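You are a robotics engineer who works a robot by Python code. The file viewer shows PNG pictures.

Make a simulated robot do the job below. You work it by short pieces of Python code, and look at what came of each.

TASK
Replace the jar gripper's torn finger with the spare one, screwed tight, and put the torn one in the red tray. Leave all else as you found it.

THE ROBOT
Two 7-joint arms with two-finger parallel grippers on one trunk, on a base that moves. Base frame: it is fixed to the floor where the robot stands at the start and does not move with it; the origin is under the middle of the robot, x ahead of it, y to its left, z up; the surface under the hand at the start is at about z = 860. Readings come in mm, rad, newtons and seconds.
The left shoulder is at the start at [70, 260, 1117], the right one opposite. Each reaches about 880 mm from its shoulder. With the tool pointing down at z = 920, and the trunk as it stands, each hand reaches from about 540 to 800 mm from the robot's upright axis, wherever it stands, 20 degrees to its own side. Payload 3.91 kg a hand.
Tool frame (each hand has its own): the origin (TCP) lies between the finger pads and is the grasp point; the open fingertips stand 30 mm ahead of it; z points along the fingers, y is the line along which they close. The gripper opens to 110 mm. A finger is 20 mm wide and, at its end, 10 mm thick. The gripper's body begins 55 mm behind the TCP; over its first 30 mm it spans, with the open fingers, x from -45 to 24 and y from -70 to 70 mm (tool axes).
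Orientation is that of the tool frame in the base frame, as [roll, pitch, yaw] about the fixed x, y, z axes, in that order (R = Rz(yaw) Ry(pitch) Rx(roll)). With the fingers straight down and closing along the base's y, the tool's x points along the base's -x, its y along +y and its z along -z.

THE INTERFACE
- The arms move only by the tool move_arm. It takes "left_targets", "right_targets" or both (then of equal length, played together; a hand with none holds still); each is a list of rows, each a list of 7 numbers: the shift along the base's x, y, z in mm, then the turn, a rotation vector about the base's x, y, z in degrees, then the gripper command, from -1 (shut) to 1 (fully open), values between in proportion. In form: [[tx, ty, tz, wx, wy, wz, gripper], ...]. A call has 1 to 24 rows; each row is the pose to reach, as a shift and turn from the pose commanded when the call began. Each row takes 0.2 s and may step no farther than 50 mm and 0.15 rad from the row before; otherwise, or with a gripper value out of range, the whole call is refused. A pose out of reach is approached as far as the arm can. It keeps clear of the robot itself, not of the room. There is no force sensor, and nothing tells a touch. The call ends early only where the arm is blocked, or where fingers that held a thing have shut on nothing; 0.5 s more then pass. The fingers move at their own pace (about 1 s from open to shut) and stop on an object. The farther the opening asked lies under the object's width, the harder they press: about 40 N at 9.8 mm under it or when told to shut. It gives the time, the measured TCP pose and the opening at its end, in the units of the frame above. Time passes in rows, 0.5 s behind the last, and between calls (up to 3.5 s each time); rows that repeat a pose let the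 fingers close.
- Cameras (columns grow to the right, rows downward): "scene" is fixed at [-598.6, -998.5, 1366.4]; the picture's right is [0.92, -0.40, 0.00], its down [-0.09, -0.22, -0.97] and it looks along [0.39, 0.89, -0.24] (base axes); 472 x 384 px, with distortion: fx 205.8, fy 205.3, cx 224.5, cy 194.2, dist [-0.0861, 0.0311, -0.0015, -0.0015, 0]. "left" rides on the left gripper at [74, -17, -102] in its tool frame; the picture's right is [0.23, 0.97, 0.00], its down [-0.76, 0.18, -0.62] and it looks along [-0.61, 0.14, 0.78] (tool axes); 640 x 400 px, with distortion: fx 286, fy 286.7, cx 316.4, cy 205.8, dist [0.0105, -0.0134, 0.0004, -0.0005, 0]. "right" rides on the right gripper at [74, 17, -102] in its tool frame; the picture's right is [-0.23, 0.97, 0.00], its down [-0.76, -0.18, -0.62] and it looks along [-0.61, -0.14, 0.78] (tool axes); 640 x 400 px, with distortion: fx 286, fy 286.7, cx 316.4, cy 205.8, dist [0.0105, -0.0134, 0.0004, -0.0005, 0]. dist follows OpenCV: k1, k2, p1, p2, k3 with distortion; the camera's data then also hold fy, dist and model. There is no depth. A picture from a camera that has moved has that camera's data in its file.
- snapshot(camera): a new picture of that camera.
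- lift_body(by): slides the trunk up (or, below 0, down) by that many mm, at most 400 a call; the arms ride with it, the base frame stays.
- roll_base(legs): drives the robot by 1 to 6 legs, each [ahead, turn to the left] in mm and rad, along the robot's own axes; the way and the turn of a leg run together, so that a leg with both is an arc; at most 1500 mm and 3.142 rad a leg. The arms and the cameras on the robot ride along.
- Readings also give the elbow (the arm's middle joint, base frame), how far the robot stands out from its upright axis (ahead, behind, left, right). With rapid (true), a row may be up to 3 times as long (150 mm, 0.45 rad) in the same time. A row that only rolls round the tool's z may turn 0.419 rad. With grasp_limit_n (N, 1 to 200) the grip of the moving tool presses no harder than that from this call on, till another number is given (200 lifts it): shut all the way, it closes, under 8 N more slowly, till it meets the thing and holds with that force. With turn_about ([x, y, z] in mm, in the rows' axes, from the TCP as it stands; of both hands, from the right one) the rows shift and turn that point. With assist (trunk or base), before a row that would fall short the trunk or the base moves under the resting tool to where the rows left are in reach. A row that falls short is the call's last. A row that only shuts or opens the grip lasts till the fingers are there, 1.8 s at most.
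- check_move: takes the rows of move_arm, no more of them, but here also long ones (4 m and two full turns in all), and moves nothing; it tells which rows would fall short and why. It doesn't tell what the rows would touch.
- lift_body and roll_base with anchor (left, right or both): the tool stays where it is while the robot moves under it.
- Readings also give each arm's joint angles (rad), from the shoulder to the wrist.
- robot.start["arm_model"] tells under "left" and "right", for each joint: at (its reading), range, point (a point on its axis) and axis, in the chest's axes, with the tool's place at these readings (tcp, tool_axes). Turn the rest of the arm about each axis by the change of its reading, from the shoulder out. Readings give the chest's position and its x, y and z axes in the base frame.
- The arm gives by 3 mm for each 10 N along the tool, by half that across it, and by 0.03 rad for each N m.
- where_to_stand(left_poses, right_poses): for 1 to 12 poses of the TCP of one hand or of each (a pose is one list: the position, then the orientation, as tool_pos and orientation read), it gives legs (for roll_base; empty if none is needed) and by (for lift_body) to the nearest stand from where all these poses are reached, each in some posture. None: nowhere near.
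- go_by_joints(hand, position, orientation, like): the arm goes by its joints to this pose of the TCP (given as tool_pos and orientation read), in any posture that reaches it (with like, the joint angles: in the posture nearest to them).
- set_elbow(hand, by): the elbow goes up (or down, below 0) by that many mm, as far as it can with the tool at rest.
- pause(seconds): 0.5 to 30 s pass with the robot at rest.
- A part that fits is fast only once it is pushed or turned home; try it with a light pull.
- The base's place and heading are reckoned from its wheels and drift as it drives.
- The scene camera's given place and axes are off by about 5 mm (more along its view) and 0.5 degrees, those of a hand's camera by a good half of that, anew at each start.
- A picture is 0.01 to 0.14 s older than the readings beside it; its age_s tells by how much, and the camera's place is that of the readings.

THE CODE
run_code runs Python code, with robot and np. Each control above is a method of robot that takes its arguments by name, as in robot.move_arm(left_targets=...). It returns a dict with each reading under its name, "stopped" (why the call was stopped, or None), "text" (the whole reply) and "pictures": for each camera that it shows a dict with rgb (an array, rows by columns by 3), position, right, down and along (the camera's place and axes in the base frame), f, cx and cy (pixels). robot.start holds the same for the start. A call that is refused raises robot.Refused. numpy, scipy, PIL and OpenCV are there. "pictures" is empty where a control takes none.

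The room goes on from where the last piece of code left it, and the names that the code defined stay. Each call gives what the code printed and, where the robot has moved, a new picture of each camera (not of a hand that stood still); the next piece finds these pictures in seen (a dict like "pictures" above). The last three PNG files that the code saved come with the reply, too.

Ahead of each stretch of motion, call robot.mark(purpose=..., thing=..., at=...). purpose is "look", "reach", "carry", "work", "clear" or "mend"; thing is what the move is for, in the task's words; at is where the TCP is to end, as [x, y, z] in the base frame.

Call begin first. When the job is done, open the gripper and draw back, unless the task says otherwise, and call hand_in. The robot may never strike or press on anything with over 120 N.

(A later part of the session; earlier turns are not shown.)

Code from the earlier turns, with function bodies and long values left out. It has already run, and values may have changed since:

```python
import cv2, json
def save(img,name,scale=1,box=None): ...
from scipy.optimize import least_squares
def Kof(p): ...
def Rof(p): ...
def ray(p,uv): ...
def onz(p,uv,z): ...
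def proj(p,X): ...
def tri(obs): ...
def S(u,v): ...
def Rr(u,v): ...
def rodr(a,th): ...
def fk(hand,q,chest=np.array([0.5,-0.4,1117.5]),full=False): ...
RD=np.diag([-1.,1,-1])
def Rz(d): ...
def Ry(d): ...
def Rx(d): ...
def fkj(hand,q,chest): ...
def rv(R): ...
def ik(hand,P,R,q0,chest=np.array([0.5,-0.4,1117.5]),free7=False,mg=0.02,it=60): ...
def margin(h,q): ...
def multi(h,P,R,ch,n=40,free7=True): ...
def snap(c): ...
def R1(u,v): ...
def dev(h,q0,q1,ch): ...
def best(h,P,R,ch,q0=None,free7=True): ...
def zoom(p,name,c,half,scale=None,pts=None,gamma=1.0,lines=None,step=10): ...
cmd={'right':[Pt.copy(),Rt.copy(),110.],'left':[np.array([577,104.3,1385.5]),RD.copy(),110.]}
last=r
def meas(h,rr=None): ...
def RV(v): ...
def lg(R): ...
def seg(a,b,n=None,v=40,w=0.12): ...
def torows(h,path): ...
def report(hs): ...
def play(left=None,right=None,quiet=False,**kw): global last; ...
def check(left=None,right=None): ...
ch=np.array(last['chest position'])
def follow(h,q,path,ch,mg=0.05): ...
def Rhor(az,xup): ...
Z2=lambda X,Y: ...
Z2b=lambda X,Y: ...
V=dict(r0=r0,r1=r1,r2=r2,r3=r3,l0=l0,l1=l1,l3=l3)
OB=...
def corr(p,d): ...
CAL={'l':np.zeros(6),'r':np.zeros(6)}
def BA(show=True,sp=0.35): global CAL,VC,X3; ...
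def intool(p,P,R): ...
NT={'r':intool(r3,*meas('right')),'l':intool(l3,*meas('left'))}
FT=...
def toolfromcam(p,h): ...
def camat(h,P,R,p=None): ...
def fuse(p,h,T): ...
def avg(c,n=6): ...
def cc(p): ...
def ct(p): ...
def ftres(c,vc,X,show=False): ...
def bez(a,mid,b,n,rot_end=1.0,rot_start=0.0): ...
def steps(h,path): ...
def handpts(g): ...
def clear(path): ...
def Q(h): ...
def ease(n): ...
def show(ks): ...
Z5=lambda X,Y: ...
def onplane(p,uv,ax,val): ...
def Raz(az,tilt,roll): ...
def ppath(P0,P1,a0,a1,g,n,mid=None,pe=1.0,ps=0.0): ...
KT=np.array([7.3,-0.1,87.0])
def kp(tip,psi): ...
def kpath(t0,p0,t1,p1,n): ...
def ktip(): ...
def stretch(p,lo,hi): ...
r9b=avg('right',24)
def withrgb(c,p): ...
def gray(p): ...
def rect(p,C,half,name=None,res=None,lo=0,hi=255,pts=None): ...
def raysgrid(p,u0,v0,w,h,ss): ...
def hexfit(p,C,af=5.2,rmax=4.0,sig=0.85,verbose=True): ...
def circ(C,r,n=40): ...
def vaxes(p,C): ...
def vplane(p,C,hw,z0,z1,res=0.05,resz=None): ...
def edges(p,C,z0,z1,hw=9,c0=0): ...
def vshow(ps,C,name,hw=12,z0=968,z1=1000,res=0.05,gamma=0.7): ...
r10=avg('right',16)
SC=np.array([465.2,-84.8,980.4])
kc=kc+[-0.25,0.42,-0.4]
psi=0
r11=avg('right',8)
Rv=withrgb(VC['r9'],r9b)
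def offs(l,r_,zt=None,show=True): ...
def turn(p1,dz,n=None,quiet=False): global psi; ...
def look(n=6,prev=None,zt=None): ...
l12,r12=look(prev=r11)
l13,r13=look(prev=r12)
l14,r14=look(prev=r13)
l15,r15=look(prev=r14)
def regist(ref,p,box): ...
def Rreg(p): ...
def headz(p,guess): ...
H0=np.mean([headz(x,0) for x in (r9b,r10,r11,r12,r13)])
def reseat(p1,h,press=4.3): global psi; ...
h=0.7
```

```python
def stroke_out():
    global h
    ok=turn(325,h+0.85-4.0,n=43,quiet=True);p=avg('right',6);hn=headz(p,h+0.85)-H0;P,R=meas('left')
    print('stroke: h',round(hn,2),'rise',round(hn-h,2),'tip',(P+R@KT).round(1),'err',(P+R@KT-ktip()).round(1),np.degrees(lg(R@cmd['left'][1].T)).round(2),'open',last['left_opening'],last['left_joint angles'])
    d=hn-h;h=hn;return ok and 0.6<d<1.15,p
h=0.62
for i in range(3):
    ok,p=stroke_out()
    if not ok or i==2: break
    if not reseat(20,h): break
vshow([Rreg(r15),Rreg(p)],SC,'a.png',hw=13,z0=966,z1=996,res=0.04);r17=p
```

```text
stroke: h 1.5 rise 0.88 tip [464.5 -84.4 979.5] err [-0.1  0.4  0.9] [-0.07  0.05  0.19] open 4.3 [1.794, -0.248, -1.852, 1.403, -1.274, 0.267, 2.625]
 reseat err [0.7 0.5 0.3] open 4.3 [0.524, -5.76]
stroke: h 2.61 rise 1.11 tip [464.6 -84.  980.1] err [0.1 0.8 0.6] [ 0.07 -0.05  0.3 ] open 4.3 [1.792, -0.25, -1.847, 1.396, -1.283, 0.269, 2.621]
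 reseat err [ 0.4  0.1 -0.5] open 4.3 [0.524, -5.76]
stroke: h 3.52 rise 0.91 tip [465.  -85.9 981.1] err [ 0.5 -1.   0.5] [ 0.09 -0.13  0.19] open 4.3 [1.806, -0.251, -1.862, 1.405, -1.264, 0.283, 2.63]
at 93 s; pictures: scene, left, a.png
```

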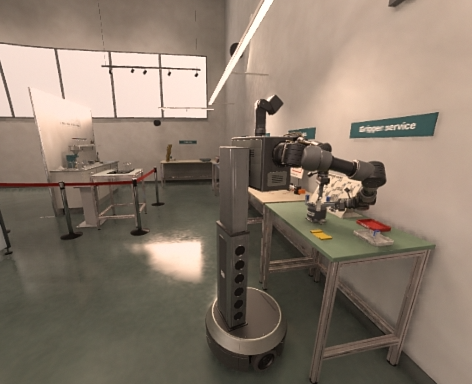

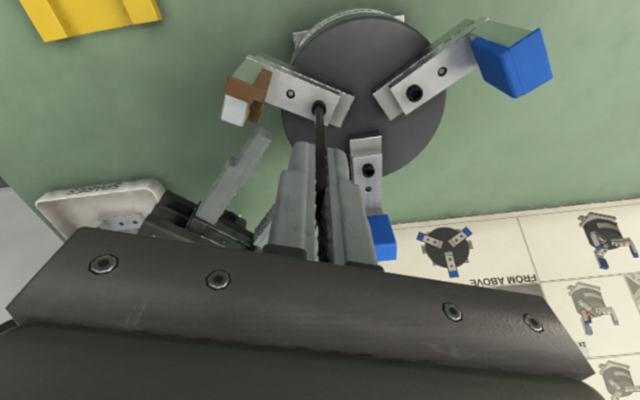

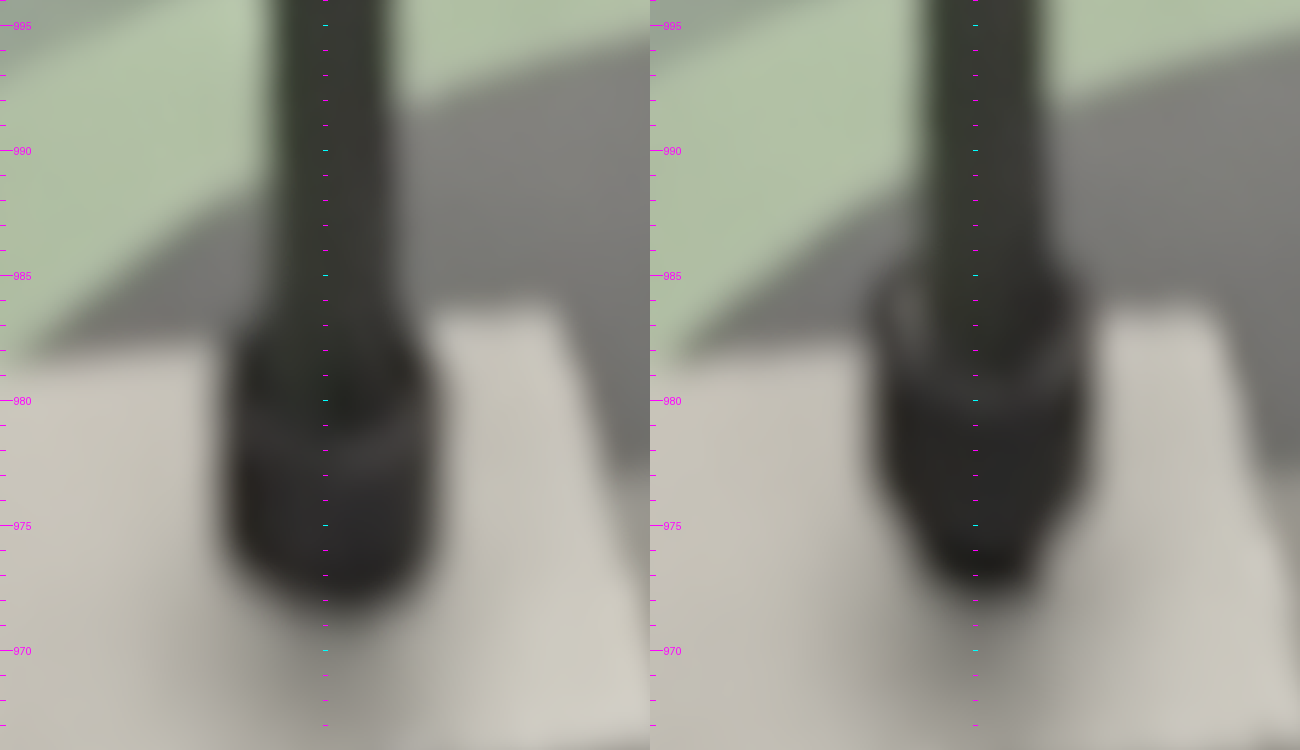

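```python
H0+=0.3;h=3.2
for i in range(3):
    if not reseat(20,h): break
    ok,p=stroke_out()
    if not ok: break
vshow([Rreg(r17),Rreg(p)],SC,'a.png',hw=13,z0=966,z1=996,res=0.04);r18=p
```

```text
reseat err [ 0.3 -0.6  0.4] open 4.3 [0.524, -5.76]
stroke: h 4.29 rise 1.09 tip [464.8 -84.7 983.1] err [0.3 0.1 1.9] [-0.03  0.02 -0.1 ] open 4.3 [1.826, -0.253, -1.887, 1.415, -1.23, 0.302, 2.641]
 reseat err [0.3 0.3 0.2] open 4.3 [0.524, -5.76]
stroke: h 5.01 rise 0.72 tip [465.1 -83.9 983. ] err [0.5 1.  0.7] [ 0.02 -0.01  0.24] open 4.3 [1.801, -0.246, -1.847, 1.403, -1.278, 0.274, 2.623]
 reseat err [0.3 0.6 1.1] open 4.3 [0.524, -5.76]
stroke: h 5.19 rise 0.18 tip [465.4 -86.  982.7] err [ 0.9 -1.1 -0.3] [-0.06  0.18  0.07] open 4.3 [1.806, -0.25, -1.855, 1.405, -1.269, 0.284, 2.625]
at 135 s; pictures: scene, a.png
```

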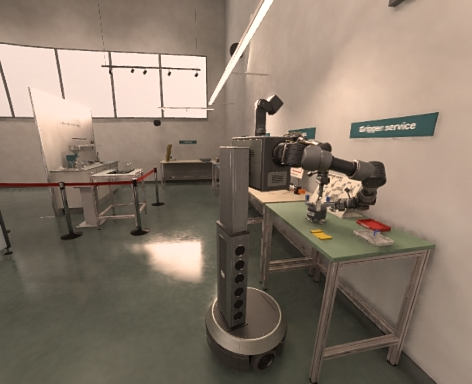

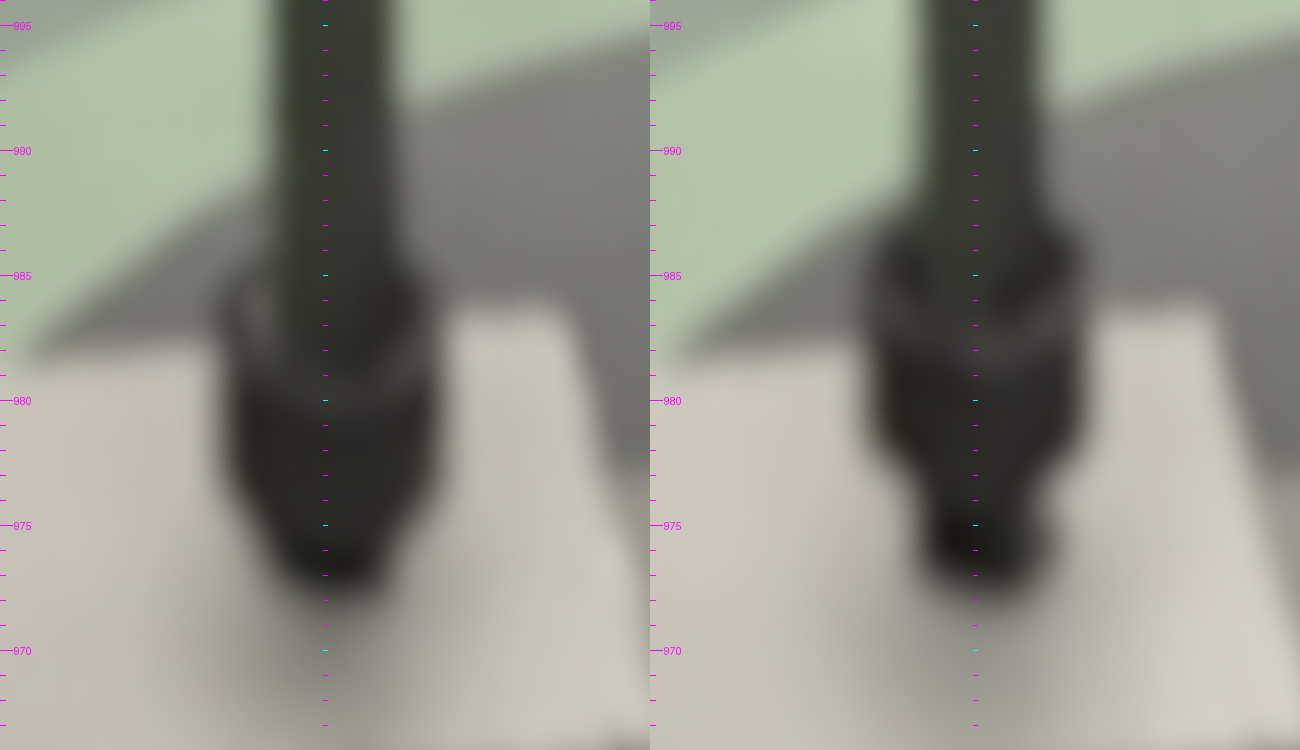

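```python
t0=ktip();pl=[kp(t0+[0,0,1.5],323),kp(t0+[0,0,4],322),kp(t0+[0,0,8],322),kp(t0+[0,0,14],322)];psi=322
robot.mark(purpose="clear",thing="torn finger's screw",at=pl[-1][0].tolist())
play(left=pl)
r19=avg('right',10);l19=avg('left',6);print(headz(r19,5)-H0)
vshow([Rreg(r18),Rreg(r19)],SC,'a.png',hw=13,z0=966,z1=1000,res=0.04)
FD=np.array([np.cos(np.radians(225.7)),np.sin(np.radians(225.7)),0]);FN=np.array([-FD[1],FD[0],0])
def F(s_,n_,z): return np.array([SC[0],SC[1],z])+s_*FD+n_*FN
Rq=Rreg(r19)
Za=zoom(Rq,'b.png',(260,140),80,lines=[proj(Rq,[F(s_,11,967),F(s_,11,1025)]) for s_ in (-11,30,40,50,60)]+[proj(Rq,[F(-11,11,z),F(60,11,z)]) for z in (966.4,974.4)])
Zb=zoom(Rq,'c.png',(480,130),110)
for n,uv in dict(r1=(319,147),r2=(388,149),r3=(380,194),r4=(316,192)).items(): print(n,onz(VC['r1'],uv,880))
```

```text
left pos [ 471.1  -89.4 1083.2] err [ 0.751 -0.141 -0.801] roterr(deg) [-0.046  0.182 -0.078] open 4.3 q [1.834, -0.248, -1.843, 1.407, -1.278, 0.309, 2.571]
t 136.1 chest [-0.1, -0.1, 1316.8]
5.108000000000061
b.png u=180+X/6-.5, v=60+Y/6-.5
c.png u=370+X/4-.5, v=20+Y/4-.5
r1 [ 653.758 -362.545  880.   ]
r2 [ 694.297 -210.547  880.   ]
r3 [ 817.109 -240.145  880.   ]
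r4 [ 774.073 -397.888  880.   ]
at 136 s; pictures: scene, left, a.png, b.png, c.png
```

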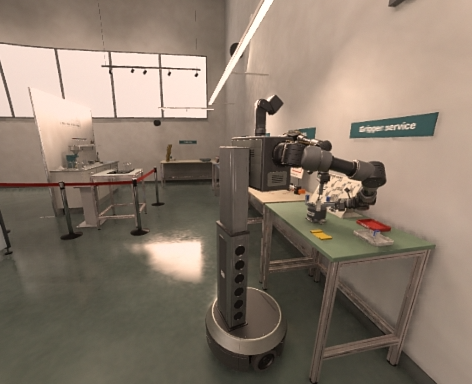

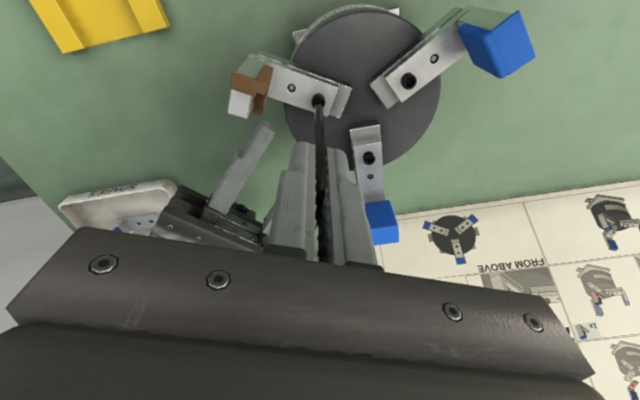

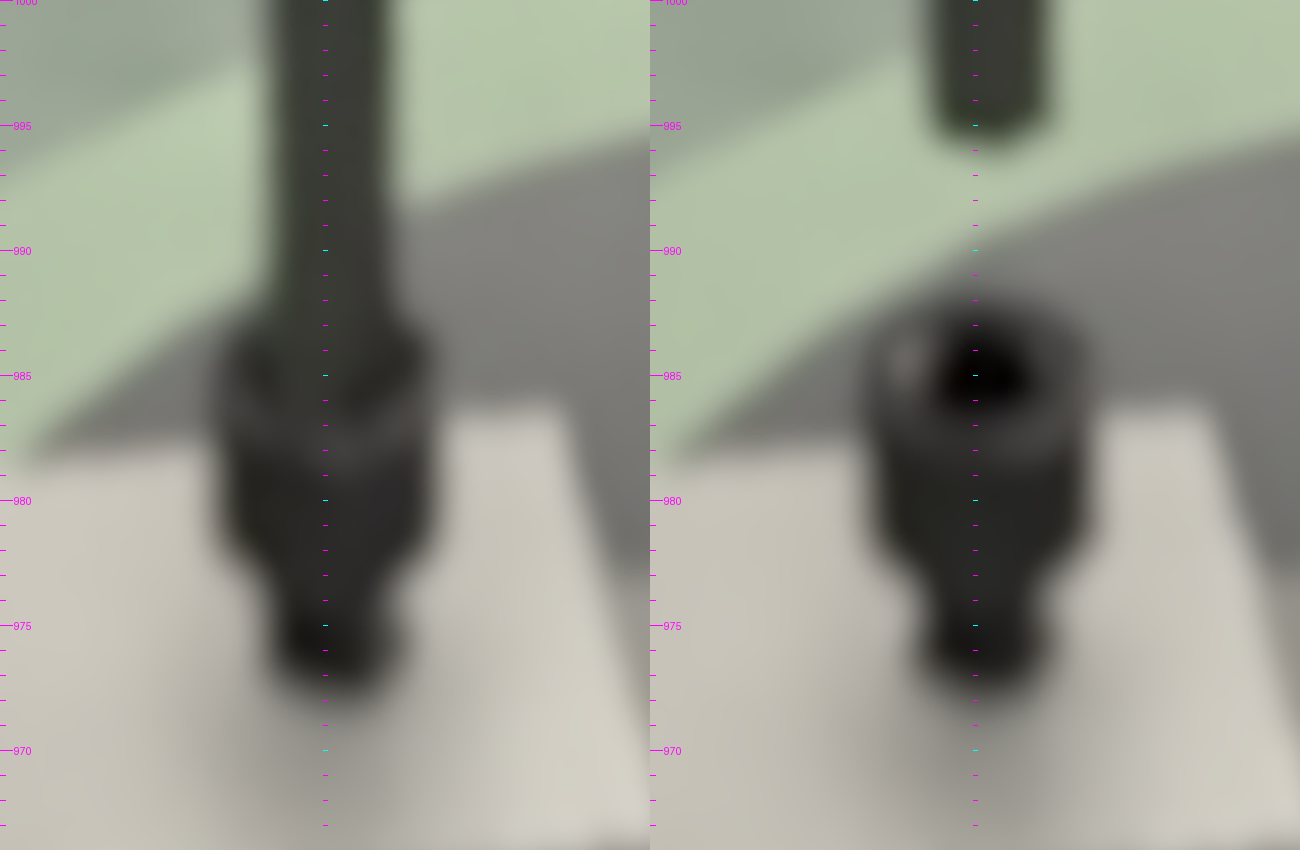

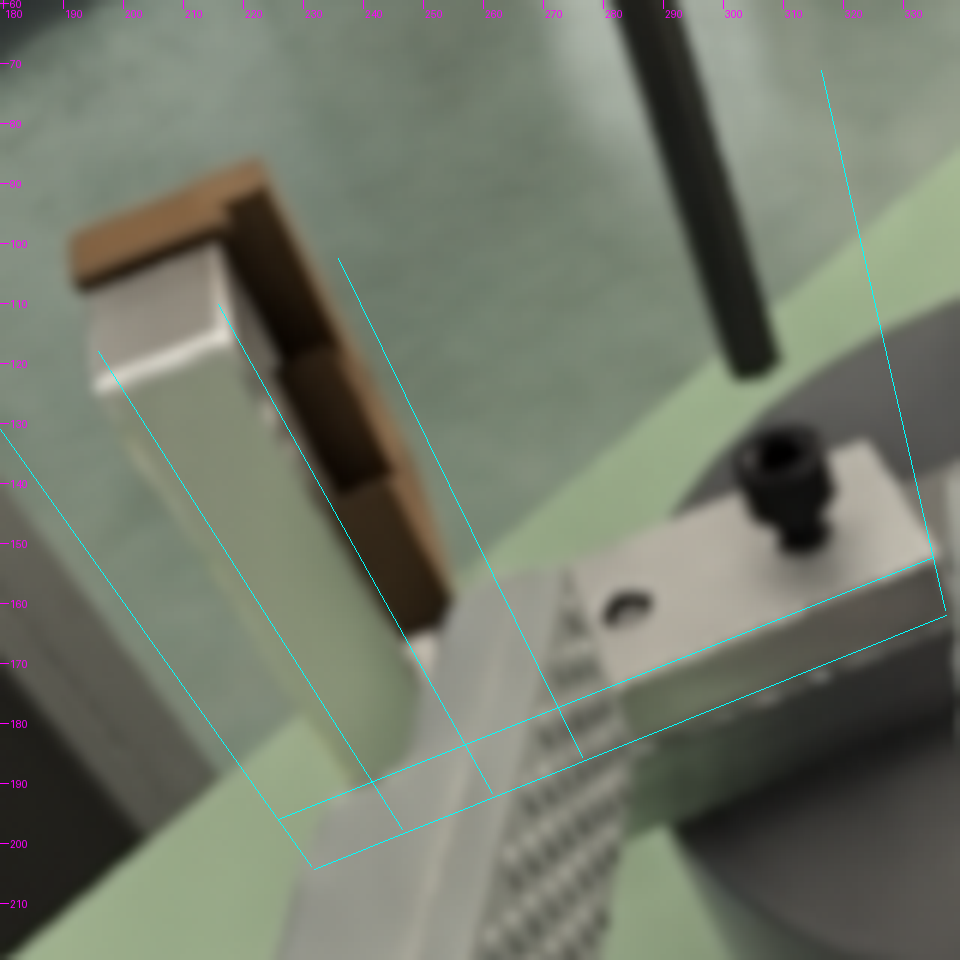

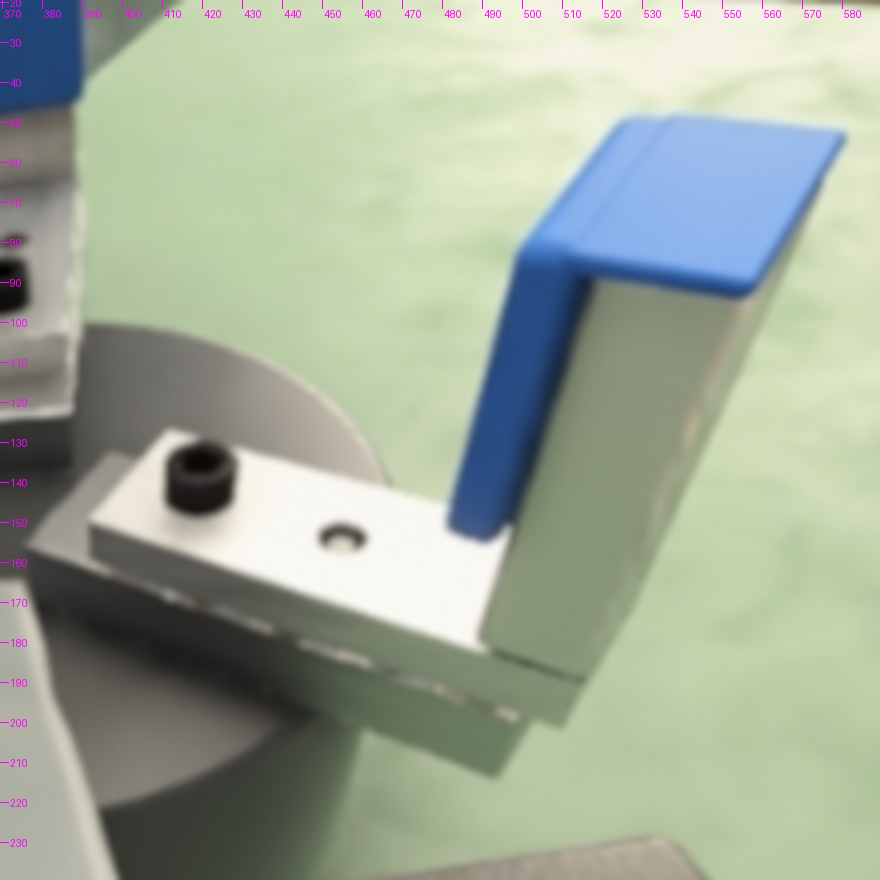

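```python
RF=Rz(225.7)@RD;PF=F(21,0,997.5);print(PF)
pr=bez(cmd['right'],[(510,-160,1075),(PF[0],PF[1],1100)],[PF+[0,0,62],RF,40],18,rot_end=0.9)
q,w=follow('right',Q('right'),pr,ch);print(q,w,steps('right',pr))
for P in [(700,-310,894),(690,-330,894),(720,-300,894)]:
  for dz in (0,-80,-150):
    for ps in (257,200):
        path=seg([PF+[0,0,80],RF,0],[np.array(P)+[0,0,100],Rz(ps)@RD,0],12);path+=seg(path[-1],[P,Rz(ps)@RD,0],6)
        print(P,dz,ps,follow('right',q,path,ch+[0,0,dz]))
```

```text
[450.533 -99.83  997.5  ]
[ 2.045  0.125 -2.255  2.009 -0.832  0.192 -0.578] 0.0 (np.float64(10.0), np.float64(0.128))
(700, -310, 894) 0 257 (array([ 1.284,  0.003, -2.516,  0.085, -0.995,  0.886, -2.427]), np.float64(11.2))
(700, -310, 894) 0 200 (array([ 1.366,  0.069, -2.516,  0.283, -0.893,  0.808, -1.289]), np.float64(16.5))
(700, -310, 894) -80 257 (array([ 1.579,  0.138, -2.516,  0.555, -0.95 ,  0.765, -2.245]), np.float64(0.0))
(700, -310, 894) -80 200 (array([ 1.578,  0.137, -2.516,  0.553, -0.951,  0.766, -1.251]), np.float64(0.0))
(700, -310, 894) -150 257 (array([ 1.66 ,  0.132, -2.384,  0.484, -1.219,  0.74 , -2.463]), np.float64(2.4))
(700, -310, 894) -150 200 (array([ 1.66 ,  0.131, -2.385,  0.484, -1.219,  0.741, -1.468]), np.float64(2.4))
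(690, -330, 894) 0 257 (array([ 1.423,  0.154, -2.516,  0.466, -0.83 ,  0.725, -2.229]), np.float64(4.0))
(690, -330, 894) 0 200 (array([ 1.423,  0.154, -2.516,  0.467, -0.829,  0.724, -1.234]), np.float64(4.1))
(690, -330, 894) -80 257 (array([ 1.627,  0.215, -2.511,  0.706, -0.898,  0.7  , -2.198]), np.float64(0.0))
(690, -330, 894) -80 200 (array([ 1.627,  0.215, -2.511,  0.705, -0.898,  0.7  , -1.204]), np.float64(0.0))
(690, -330, 894) -150 257 (array([ 1.741,  0.239, -2.422,  0.743, -1.082,  0.692, -2.306]), np.float64(0.0))
(690, -330, 894) -150 200 (array([ 1.74 ,  0.239, -2.421,  0.742, -1.082,  0.692, -1.312]), np.float64(0.0))
(720, -300, 894) 0 257 (array([ 1.52 ,  0.192, -2.516,  0.739, -0.637,  0.598, -1.981]), np.float64(33.0))
(720, -300, 894) 0 200 (array([ 1.496,  0.167, -2.516,  0.664, -0.671,  0.65 , -1.021]), np.float64(33.8))
(720, -300, 894) -80 257 (array([ 1.615,  0.154, -2.516,  0.658, -0.835,  0.728, -2.116]), np.float64(17.0))
(720, -300, 894) -80 200 (array([ 1.615,  0.154, -2.516,  0.658, -0.834,  0.728, -1.121]), np.float64(17.1))
(720, -300, 894) -150 257 (array([ 1.575,  0.016, -2.516,  0.211, -1.242,  0.932, -2.539]), np.float64(18.4))
(720, -300, 894) -150 200 (array([ 1.575,  0.016, -2.516,  0.21 , -1.242,  0.933, -1.544]), np.float64(18.5))
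at 136 s; pictures: none, as the robot has not moved
```

```python
PLpark=np.array([400,95,1190.]);RLpark=Rz(300)@RD
pl=bez(cmd['left'],[(460,-75,1200)],[PLpark,RLpark,0],10)
pr=[cmd['right']]*4+bez(cmd['right'],[(515,-170,1075),(PF[0],PF[1]-10,1100)],[PF+[0,0,62],RF,40],18,rot_end=0.92)
print(steps('left',pl),steps('right',pr))
if 'every row' in check(pl,pr):
    robot.mark(purpose="reach",thing="torn finger",at=pr[-1][0].tolist())
    play(pl,pr)
    r20=avg('right',8);l20=avg('left',4);Zr20=zoom(r20,'a.png',(315,105),70)
    for P in [(697,-322,894),(702,-301,904)]:
        check(right=[[np.array([600,-250,1060.]),Rz(245)@RD,0],[np.array(P)+[0,0,70.],Rz(257)@RD,0],[np.array(P)+[0,0,30.],Rz(257)@RD,0],[np.array(P,float),Rz(257)@RD,0]])
```

```text
(np.float64(30.0), np.float64(0.044)) (np.float64(10.4), np.float64(0.125))
every row is in reach
left pos [ 400.5   95.6 1190.4] err [0.5 0.6 0.4] roterr(deg) [ 0.054 -0.207  0.149] open 4.3 q [2.159, 0.264, -1.803, 2.176, -1.183, 0.422, 2.457]
right pos [ 449.3  -99.6 1058.8] err [-1.233  0.23  -0.7  ] roterr(deg) [ 0.018 -0.145  0.079] open 40.5 q [1.99, 0.166, -2.159, 2.009, -0.944, 0.169, -0.595]
t 141.0 chest [-0.0, 0.2, 1317.2]
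a.png u=245+X/7-.5, v=35+Y/7-.5
right hand would fall short: row 4 (row 4: joint 3 at its end (1 is at the shoulder); short by 20.0 mm and 0.0 rad; another posture of the arm reaches the last pose; with assist the robot looks for a place from which the rows are in reach)
right hand would fall short: row 4 (row 4: joint 3 at its end (1 is at the shoulder); short by 28.0 mm and 0.0 rad; another posture of the arm reaches the last pose; with assist the robot looks for a place from which the rows are in reach)
at 141 s; pictures: scene, right, left, a.png
```

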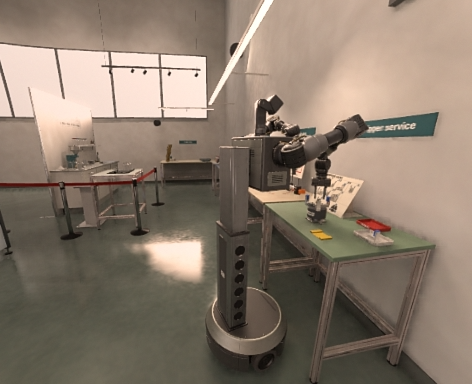

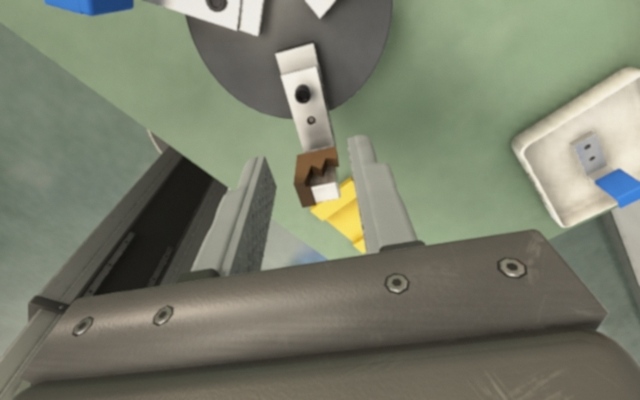

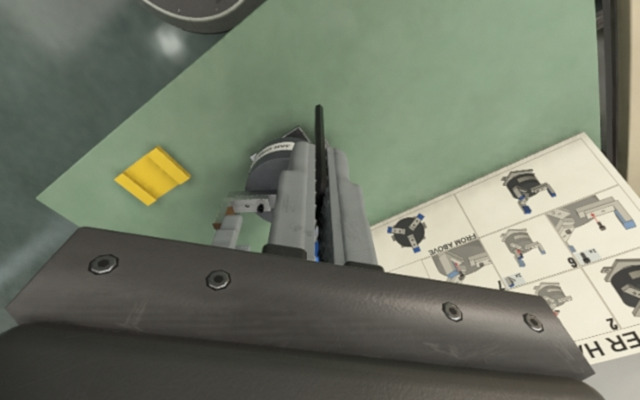

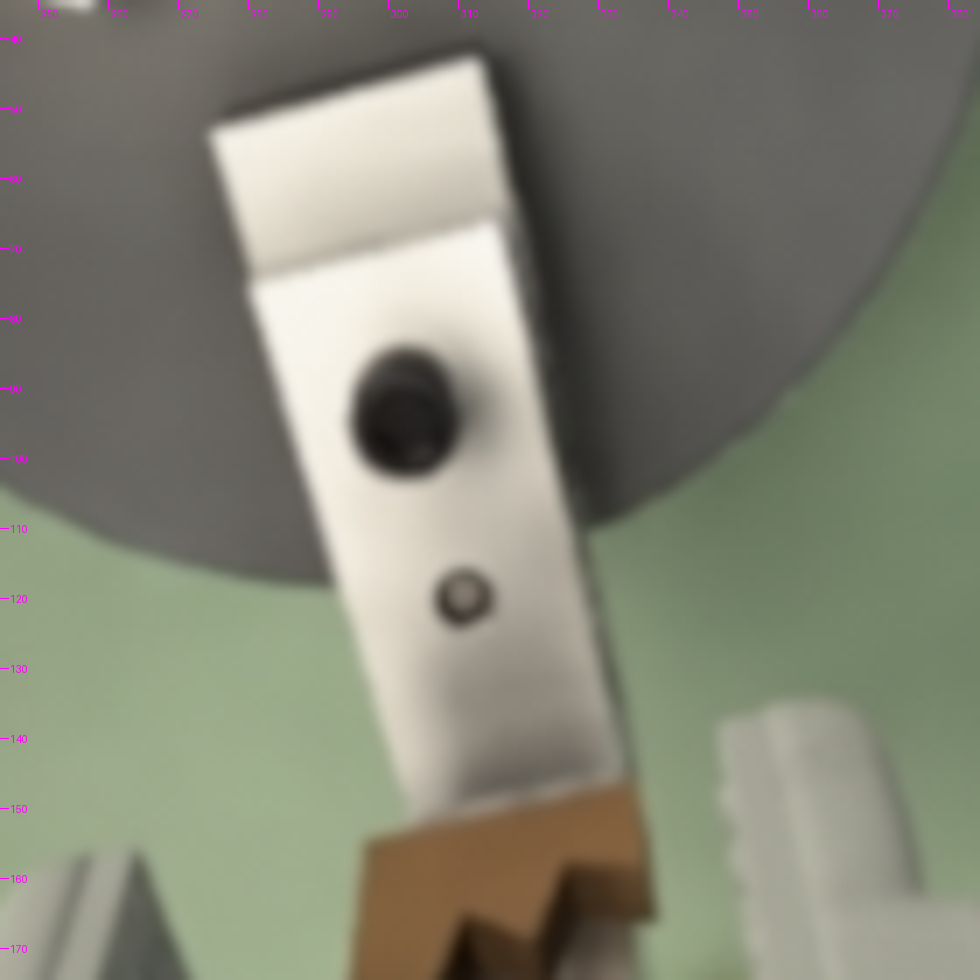

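```python
V['r20']=r20
for k,a in dict(jT2=(204,130),jT1=(484,51),fT2=(245,287),fT1=(499,217),pinT=(464,597)).items(): OB[k]['r20']=Zr20(*a)
BA(False);show('jT1 jT2 fT1 fT2 pinT')
def toolpose(c,h):
    n=corr(NT[h],CAL[h]);R=Rof(c).T@Rof(n);return c['position']-R@n['position'],R
P,R=toolpose(VC['r20'],'r');print(P,r20['T'][0],cmd['right'][0])
for k in 'jT1 jT2 fT1 fT2 pinT'.split(): print(k,R.T@(X3[k]-P))
print(R.T@(SC-P))
PFc=PF-(P-cmd['right'][0])*np.array([1,1,.7])
robot.mark(purpose="reach",thing="torn finger",at=PF.tolist())
play(right=seg(cmd['right'],[PFc,RF,34],n=5))
r21=avg('right',8);Zr21=zoom(r21,'a.png',(305,145),80)
```

```text
{'l': array([-0.464, -0.455,  2.232,  0.185, -0.233, -0.017]), 'r': array([ 3.865,  0.015,  2.682, -0.167,  0.176,  0.019])} 
sd [0.277 0.407 0.605 0.083 0.084 0.092 0.238 0.391 0.59  0.089 0.077 0.076] cost 83.2314245024627
jT1 [489.3 -77.1 967.1] {'r0': [-0.2, 0.6], 'r1': [0.1, 0.3], 'l3': [0.3, -0.4], 'l6': [0.1, -0.3], 'l9': [0.2, 0.1], 'r20': [-0.6, 0.6]}
jT2 [471.7 -60.2 966.5] {'r0': [0.4, -0.0], 'r1': [0.2, -0.3], 'l3': [-0.2, -0.2], 'l6': [-0.2, 0.3], 'l8': [-0.0, -0.2], 'l7': [0.0, -0.1], 'l9': [0.2, -0.2], 'l10': [-0.1, 0.1], 'r20': [0.4, -0.1]}
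fT1 [481.1 -84.3 974.7] {'l3': [-0.2, 0.5], 'l6': [-0.0, 0.0], 'l9': [-0.2, 0.2], 'r9': [0.3, -0.0], 'l10': [0.0, -0.3], 'r20': [0.2, -0.1]}
fT2 [465.1 -69.  975.4] {'l3': [-0.0, 0.2], 'l6': [-0.5, 0.4], 'l8': [-0.2, 0.2], 'l7': [-0.4, 0.0], 'l9': [0.1, -0.2], 'r9': [-0.2, -0.0], 'l10': [0.1, 0.1], 'r20': [0.7, -0.4]}
pinT [451.2 -99.  974.6] {'l3': [-0.0, -0.2], 'l6': [0.3, -0.1], 'l8': [-0.1, 0.1], 'l7': [0.1, -0.1], 'l9': [-0.2, 0.1], 'r9': [-0.3, 0.0], 'l10': [-0.3, 0.0], 'r20': [-0.3, -0.1]}
[ 450.642  -99.948 1059.063] [ 450.202  -99.495 1059.37 ] [ 450.533  -99.83  1059.5  ]
jT1 [43.173 11.43  92.111]
jT2 [ 42.982 -12.929  92.575]
fT1 [32.255 10.624 84.452]
fT2 [ 32.099 -11.53   83.699]
pinT [ 0.895 -0.506 84.466]
[20.871 -0.399 78.699]
right pos [448.6 -98.  997.6] err [-1.825  1.712 -0.206] roterr(deg) [-0.023 -0.105  0.079] open 33.5 q [1.85, 0.14, -2.211, 1.951, -0.92, 0.051, -0.634]
t 142.3 chest [0.2, 0.3, 1317.2]
a.png u=225+X/6-.5, v=65+Y/6-.5
at 142 s; pictures: scene, right, a.png
```

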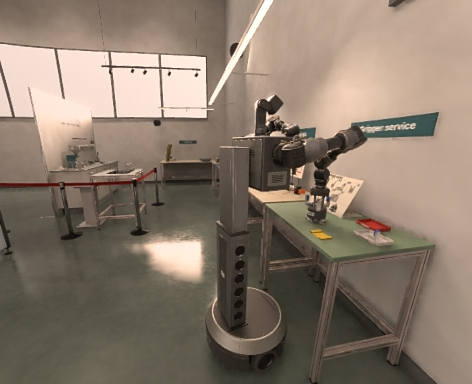

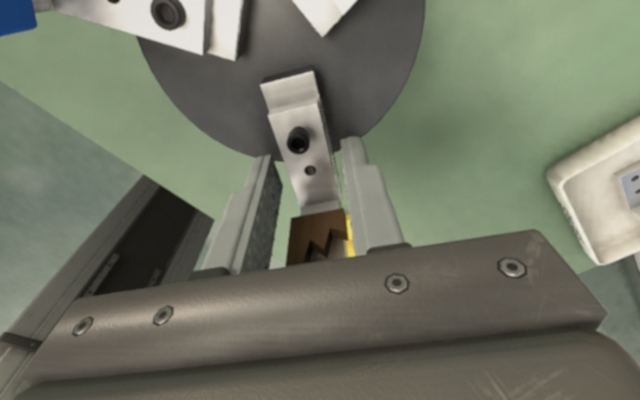

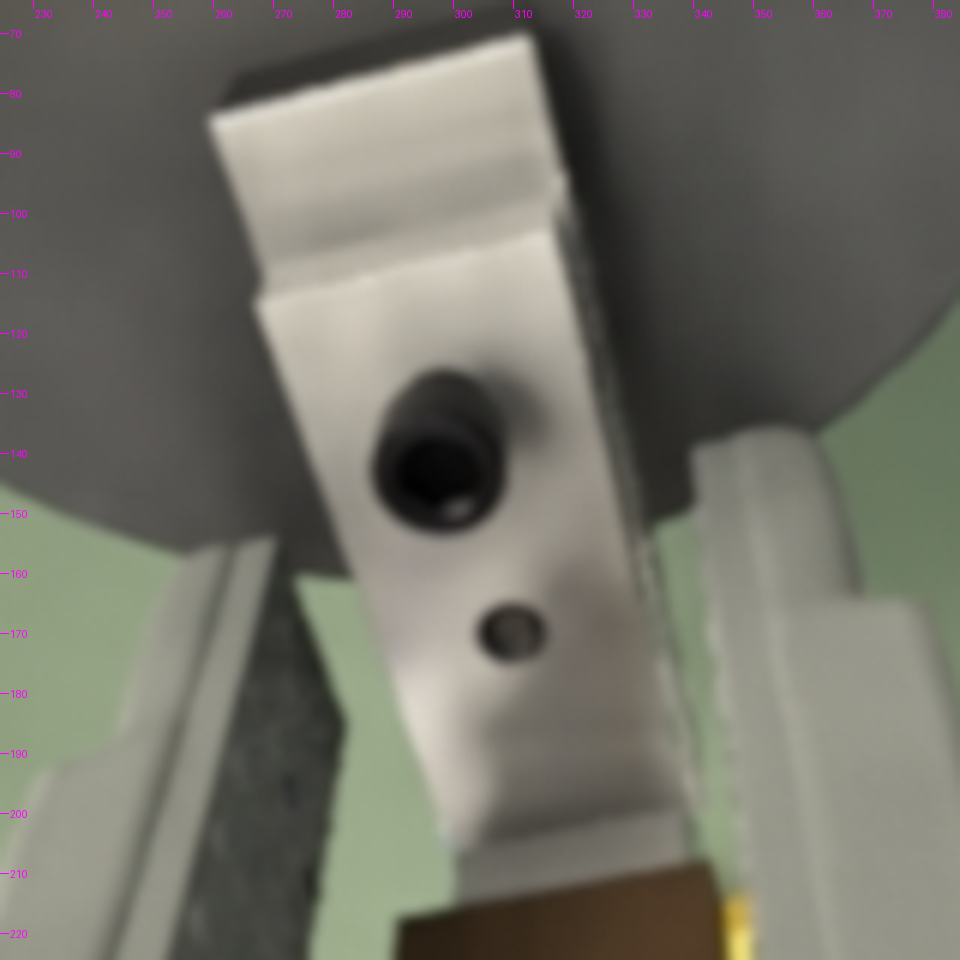

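```python
V['r21']=r21
for k,a in dict(jT2=(204,118),jT1=(532,29),fT2=(252,300),fT1=(552,226),pinT=(512,633)).items(): OB[k]['r21']=Zr21(*a)
FT['r']+=[((1,-16.75),Zr21(280,533)),((-1,-16.75),Zr21(348,723)),((1,16.75),Zr21(690,443))]
BA(False);show('jT1 jT2 fT1 fT2 pinT')
P,R=toolpose(VC['r21'],'r');print(P,r21['T'][0],cmd['right'][0])
for k in 'jT1 jT2 fT1 fT2 pinT'.split(): print(k,R.T@(X3[k]-P))
dy=(R.T@(X3['pinT']-P))[1];PFc=PFc+RF@np.array([0,dy,0])
play(right=[[PFc,RF,34],[PFc,RF,0]])
r22=avg('right',8)
if 18<last['right_opening']<22.5:
    robot.mark(purpose="carry",thing="torn finger",at=(PFc+[0,0,8]).tolist())
    play(right=[[PFc+[0,0,z],RF,0] for z in (2,4,6,8)])
r23=avg('right',8);l23=avg('left',6);Zr22=zoom(r22,'a.png',(305,145),80);Zr23=zoom(r23,'b.png',(305,145),80);zoom(l23,'c.png',(245,205),40)
```

```text
{'l': array([-0.524, -0.792,  2.718,  0.209, -0.251, -0.005]), 'r': array([ 3.895, -0.238,  3.16 , -0.174,  0.17 ,  0.002])} 
sd [0.279 0.397 0.574 0.081 0.085 0.09  0.227 0.379 0.547 0.087 0.075 0.074] cost 93.26021523014111
jT1 [489.2 -77.  967. ] {'r0': [-0.3, 0.7], 'r1': [0.1, 0.3], 'l3': [0.4, -0.4], 'l6': [0.1, -0.4], 'l9': [0.1, -0.1], 'r20': [-0.5, 0.4], 'r21': [-0.1, 0.2]}
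jT2 [471.5 -60.3 966.7] {'r0': [0.5, 0.0], 'r1': [0.2, -0.3], 'l3': [-0.3, -0.1], 'l6': [-0.1, 0.4], 'l8': [-0.0, -0.1], 'l7': [0.1, -0.1], 'l9': [0.3, -0.2], 'l10': [-0.2, 0.1], 'r20': [0.4, 0.0], 'r21': [0.0, -0.3]}
fT1 [480.9 -84.2 974.8] {'l3': [-0.3, 0.5], 'l6': [-0.1, 0.1], 'l9': [-0.1, 0.3], 'r9': [0.3, -0.0], 'l10': [0.1, -0.4], 'r20': [0.0, -0.1], 'r21': [0.3, -0.1]}
fT2 [465.  -68.9 975.5] {'l3': [-0.1, 0.1], 'l6': [-0.6, 0.4], 'l8': [-0.4, 0.2], 'l7': [-0.5, 0.0], 'l9': [0.0, -0.1], 'r9': [-0.1, 0.0], 'l10': [0.2, 0.1], 'r20': [0.5, -0.5], 'r21': [0.4, 0.1]}
pinT [451.2 -99.  974.9] {'l3': [-0.0, 0.0], 'l6': [0.4, -0.1], 'l8': [-0.0, 0.1], 'l7': [0.1, -0.1], 'l9': [-0.1, 0.1], 'r9': [-0.4, 0.0], 'l10': [-0.5, 0.1], 'r20': [-0.2, -0.0], 'r21': [-0.3, -0.3]}
[450.701 -99.157 996.702] [449.723 -98.959 997.314] [450.425 -99.712 997.806]
jT1 [42.662 12.088 29.769]
jT2 [ 42.367 -12.263  29.996]
fT1 [31.715 11.147 21.938]
fT2 [ 31.618 -10.967  21.24 ]
pinT [ 0.414  0.18  21.821]
right pos [448.6 -98.1 997.7] err [-1.954  1.737 -0.106] roterr(deg) [-0.023 -0.105  0.079] open 21.5 q [1.85, 0.14, -2.211, 1.951, -0.922, 0.051, -0.634]
t 143.2 chest [-0.0, 0.2, 1317.2]
right pos [ 451.1 -101.  1007. ] err [ 0.546 -1.163  1.194] roterr(deg) [-0.023 -0.105  0.079] open 22.4 q [1.878, 0.138, -2.217, 1.962, -0.909, 0.068, -0.623]
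t 144.4 chest [-0.1, 0.2, 1317.1]
a.png u=225+X/6-.5, v=65+Y/6-.5
b.png u=225+X/6-.5, v=65+Y/6-.5
c.png u=205+X/12-.5, v=165+Y/12-.5
at 145 s; pictures: scene, right, a.png, b.png, c.png
```

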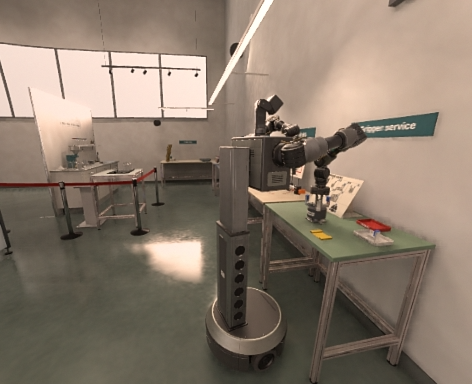

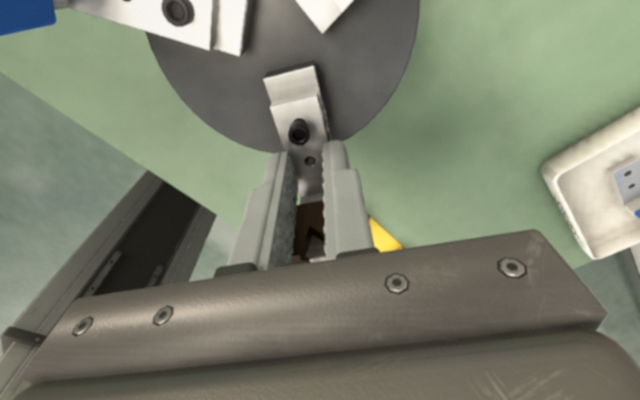

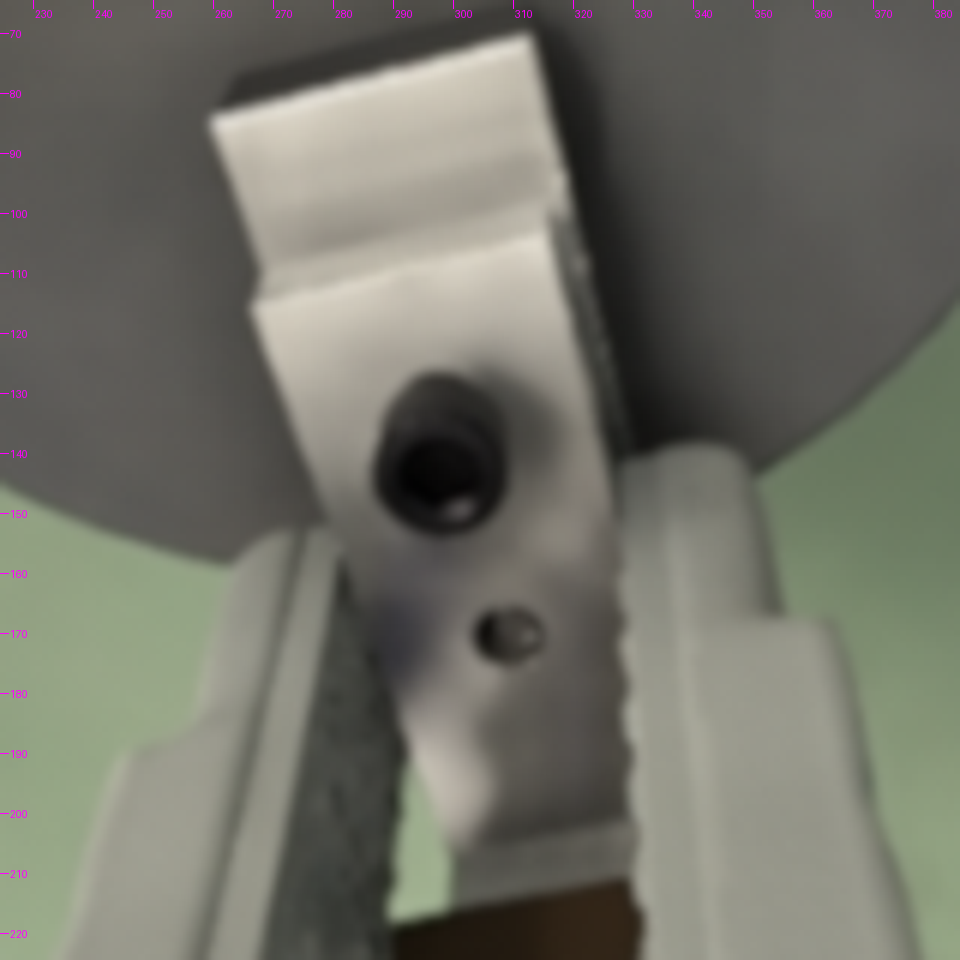

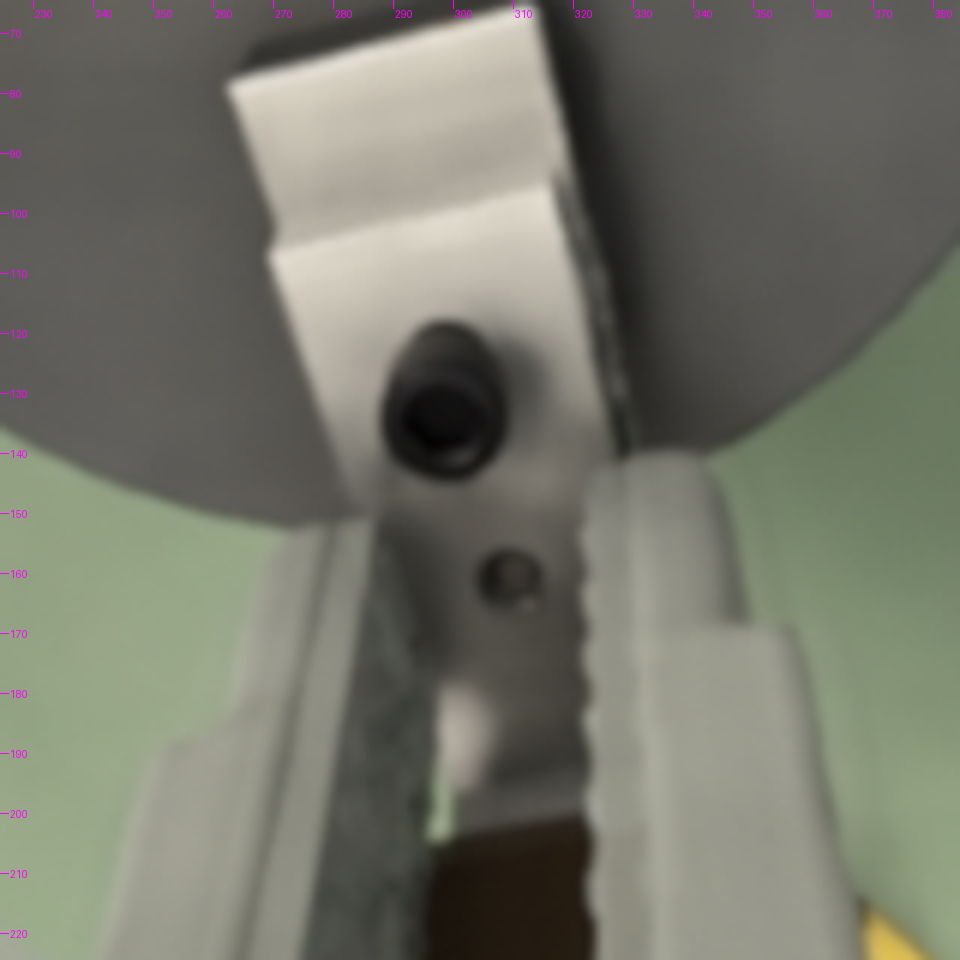

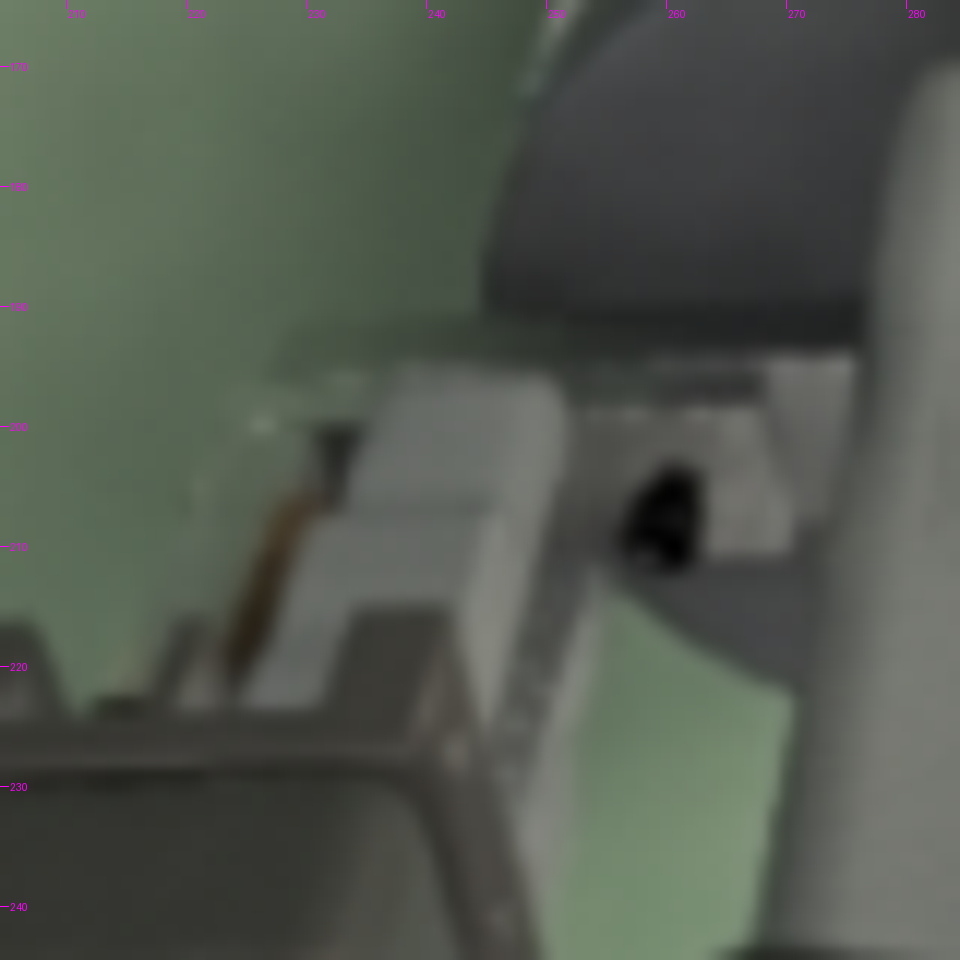

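```python
last=robot.pause(seconds=0.5);report(['right','left']);print(last['text'])
r24=avg('right',8);Zr24=zoom(r24,'a.png',(305,160),100)
def pnp(p,obs,h='r'):
    c=cc(p)
    def f(d): q=corr(c,d);return np.r_[((proj(q,[o[0] for o in obs])-[o[1] for o in obs])/0.3).ravel(),d[:3]/2.0,d[3:]/0.1]
    o=least_squares(f,np.zeros(6));q=corr(c,o.x);return q
q=pnp(r23,[(X3['jT2'],Zr23(222,86)),(X3['jT1'],Zr23(539,1))]);print(toolpose(q,'r')[0])
for k,a in (('fT2',(262,256)),('fT1',(552,182)),('pinT',(509,578))): print(k,onz(q,Zr23(*a),X3[k][2])-X3[k])
```

```text
right pos [ 451.5 -101.  1007.1] err [ 0.946 -1.163  1.294] roterr(deg) [-0.023 -0.105  0.079] open 0.0 q [1.878, 0.138, -2.217, 1.962, -0.909, 0.068, -0.623]
left pos [ 400.5   95.7 1190.4] err [0.5 0.7 0.4] roterr(deg) [ 0.054 -0.207  0.149] open 4.3 q [2.159, 0.264, -1.803, 2.176, -1.183, 0.422, 2.457]
time_s: 145.1
left_tool_pos: [400.5, 95.7, 1190.4]
left_orientation: [3.138, 0.001, 2.097]
left_opening: 4.3
left_joint angles: [2.159, 0.264, -1.803, 2.176, -1.183, 0.422, 2.457]
left_elbow: [383.7, 333.2, 1519.8]
right_tool_pos: [451.5, -101.0, 1007.1]
right_orientation: [3.14, -0.001, 0.799]
right_opening: 0.0
right_joint angles: [1.878, 0.138, -2.217, 1.962, -0.909, 0.068, -0.623]
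right_elbow: [434.7, -286.1, 1410.2]
trunk travel left (down, up): [-827.0, 113.0]
robot x, y, heading: [-0.5, -3.8, -0.007]
stands out: [540.0, 284.0, 402.0, 363.0]
chest position: [-0.1, 0.2, 1317.1]
chest axes: [[1.0, 0.0, -0.0002], [0.0, 1.0, 0.0], [0.0002, 0.0, 1.0]]
a.png u=205+X/5-.5, v=60+Y/5-.5
[ 450.127  -99.056 1003.26 ]
fT2 [0.062 0.795 0.   ]
fT1 [0.155 0.725 0.   ]
pinT [0.365 1.017 0.   ]
at 145 s; pictures: scene, a.png
```

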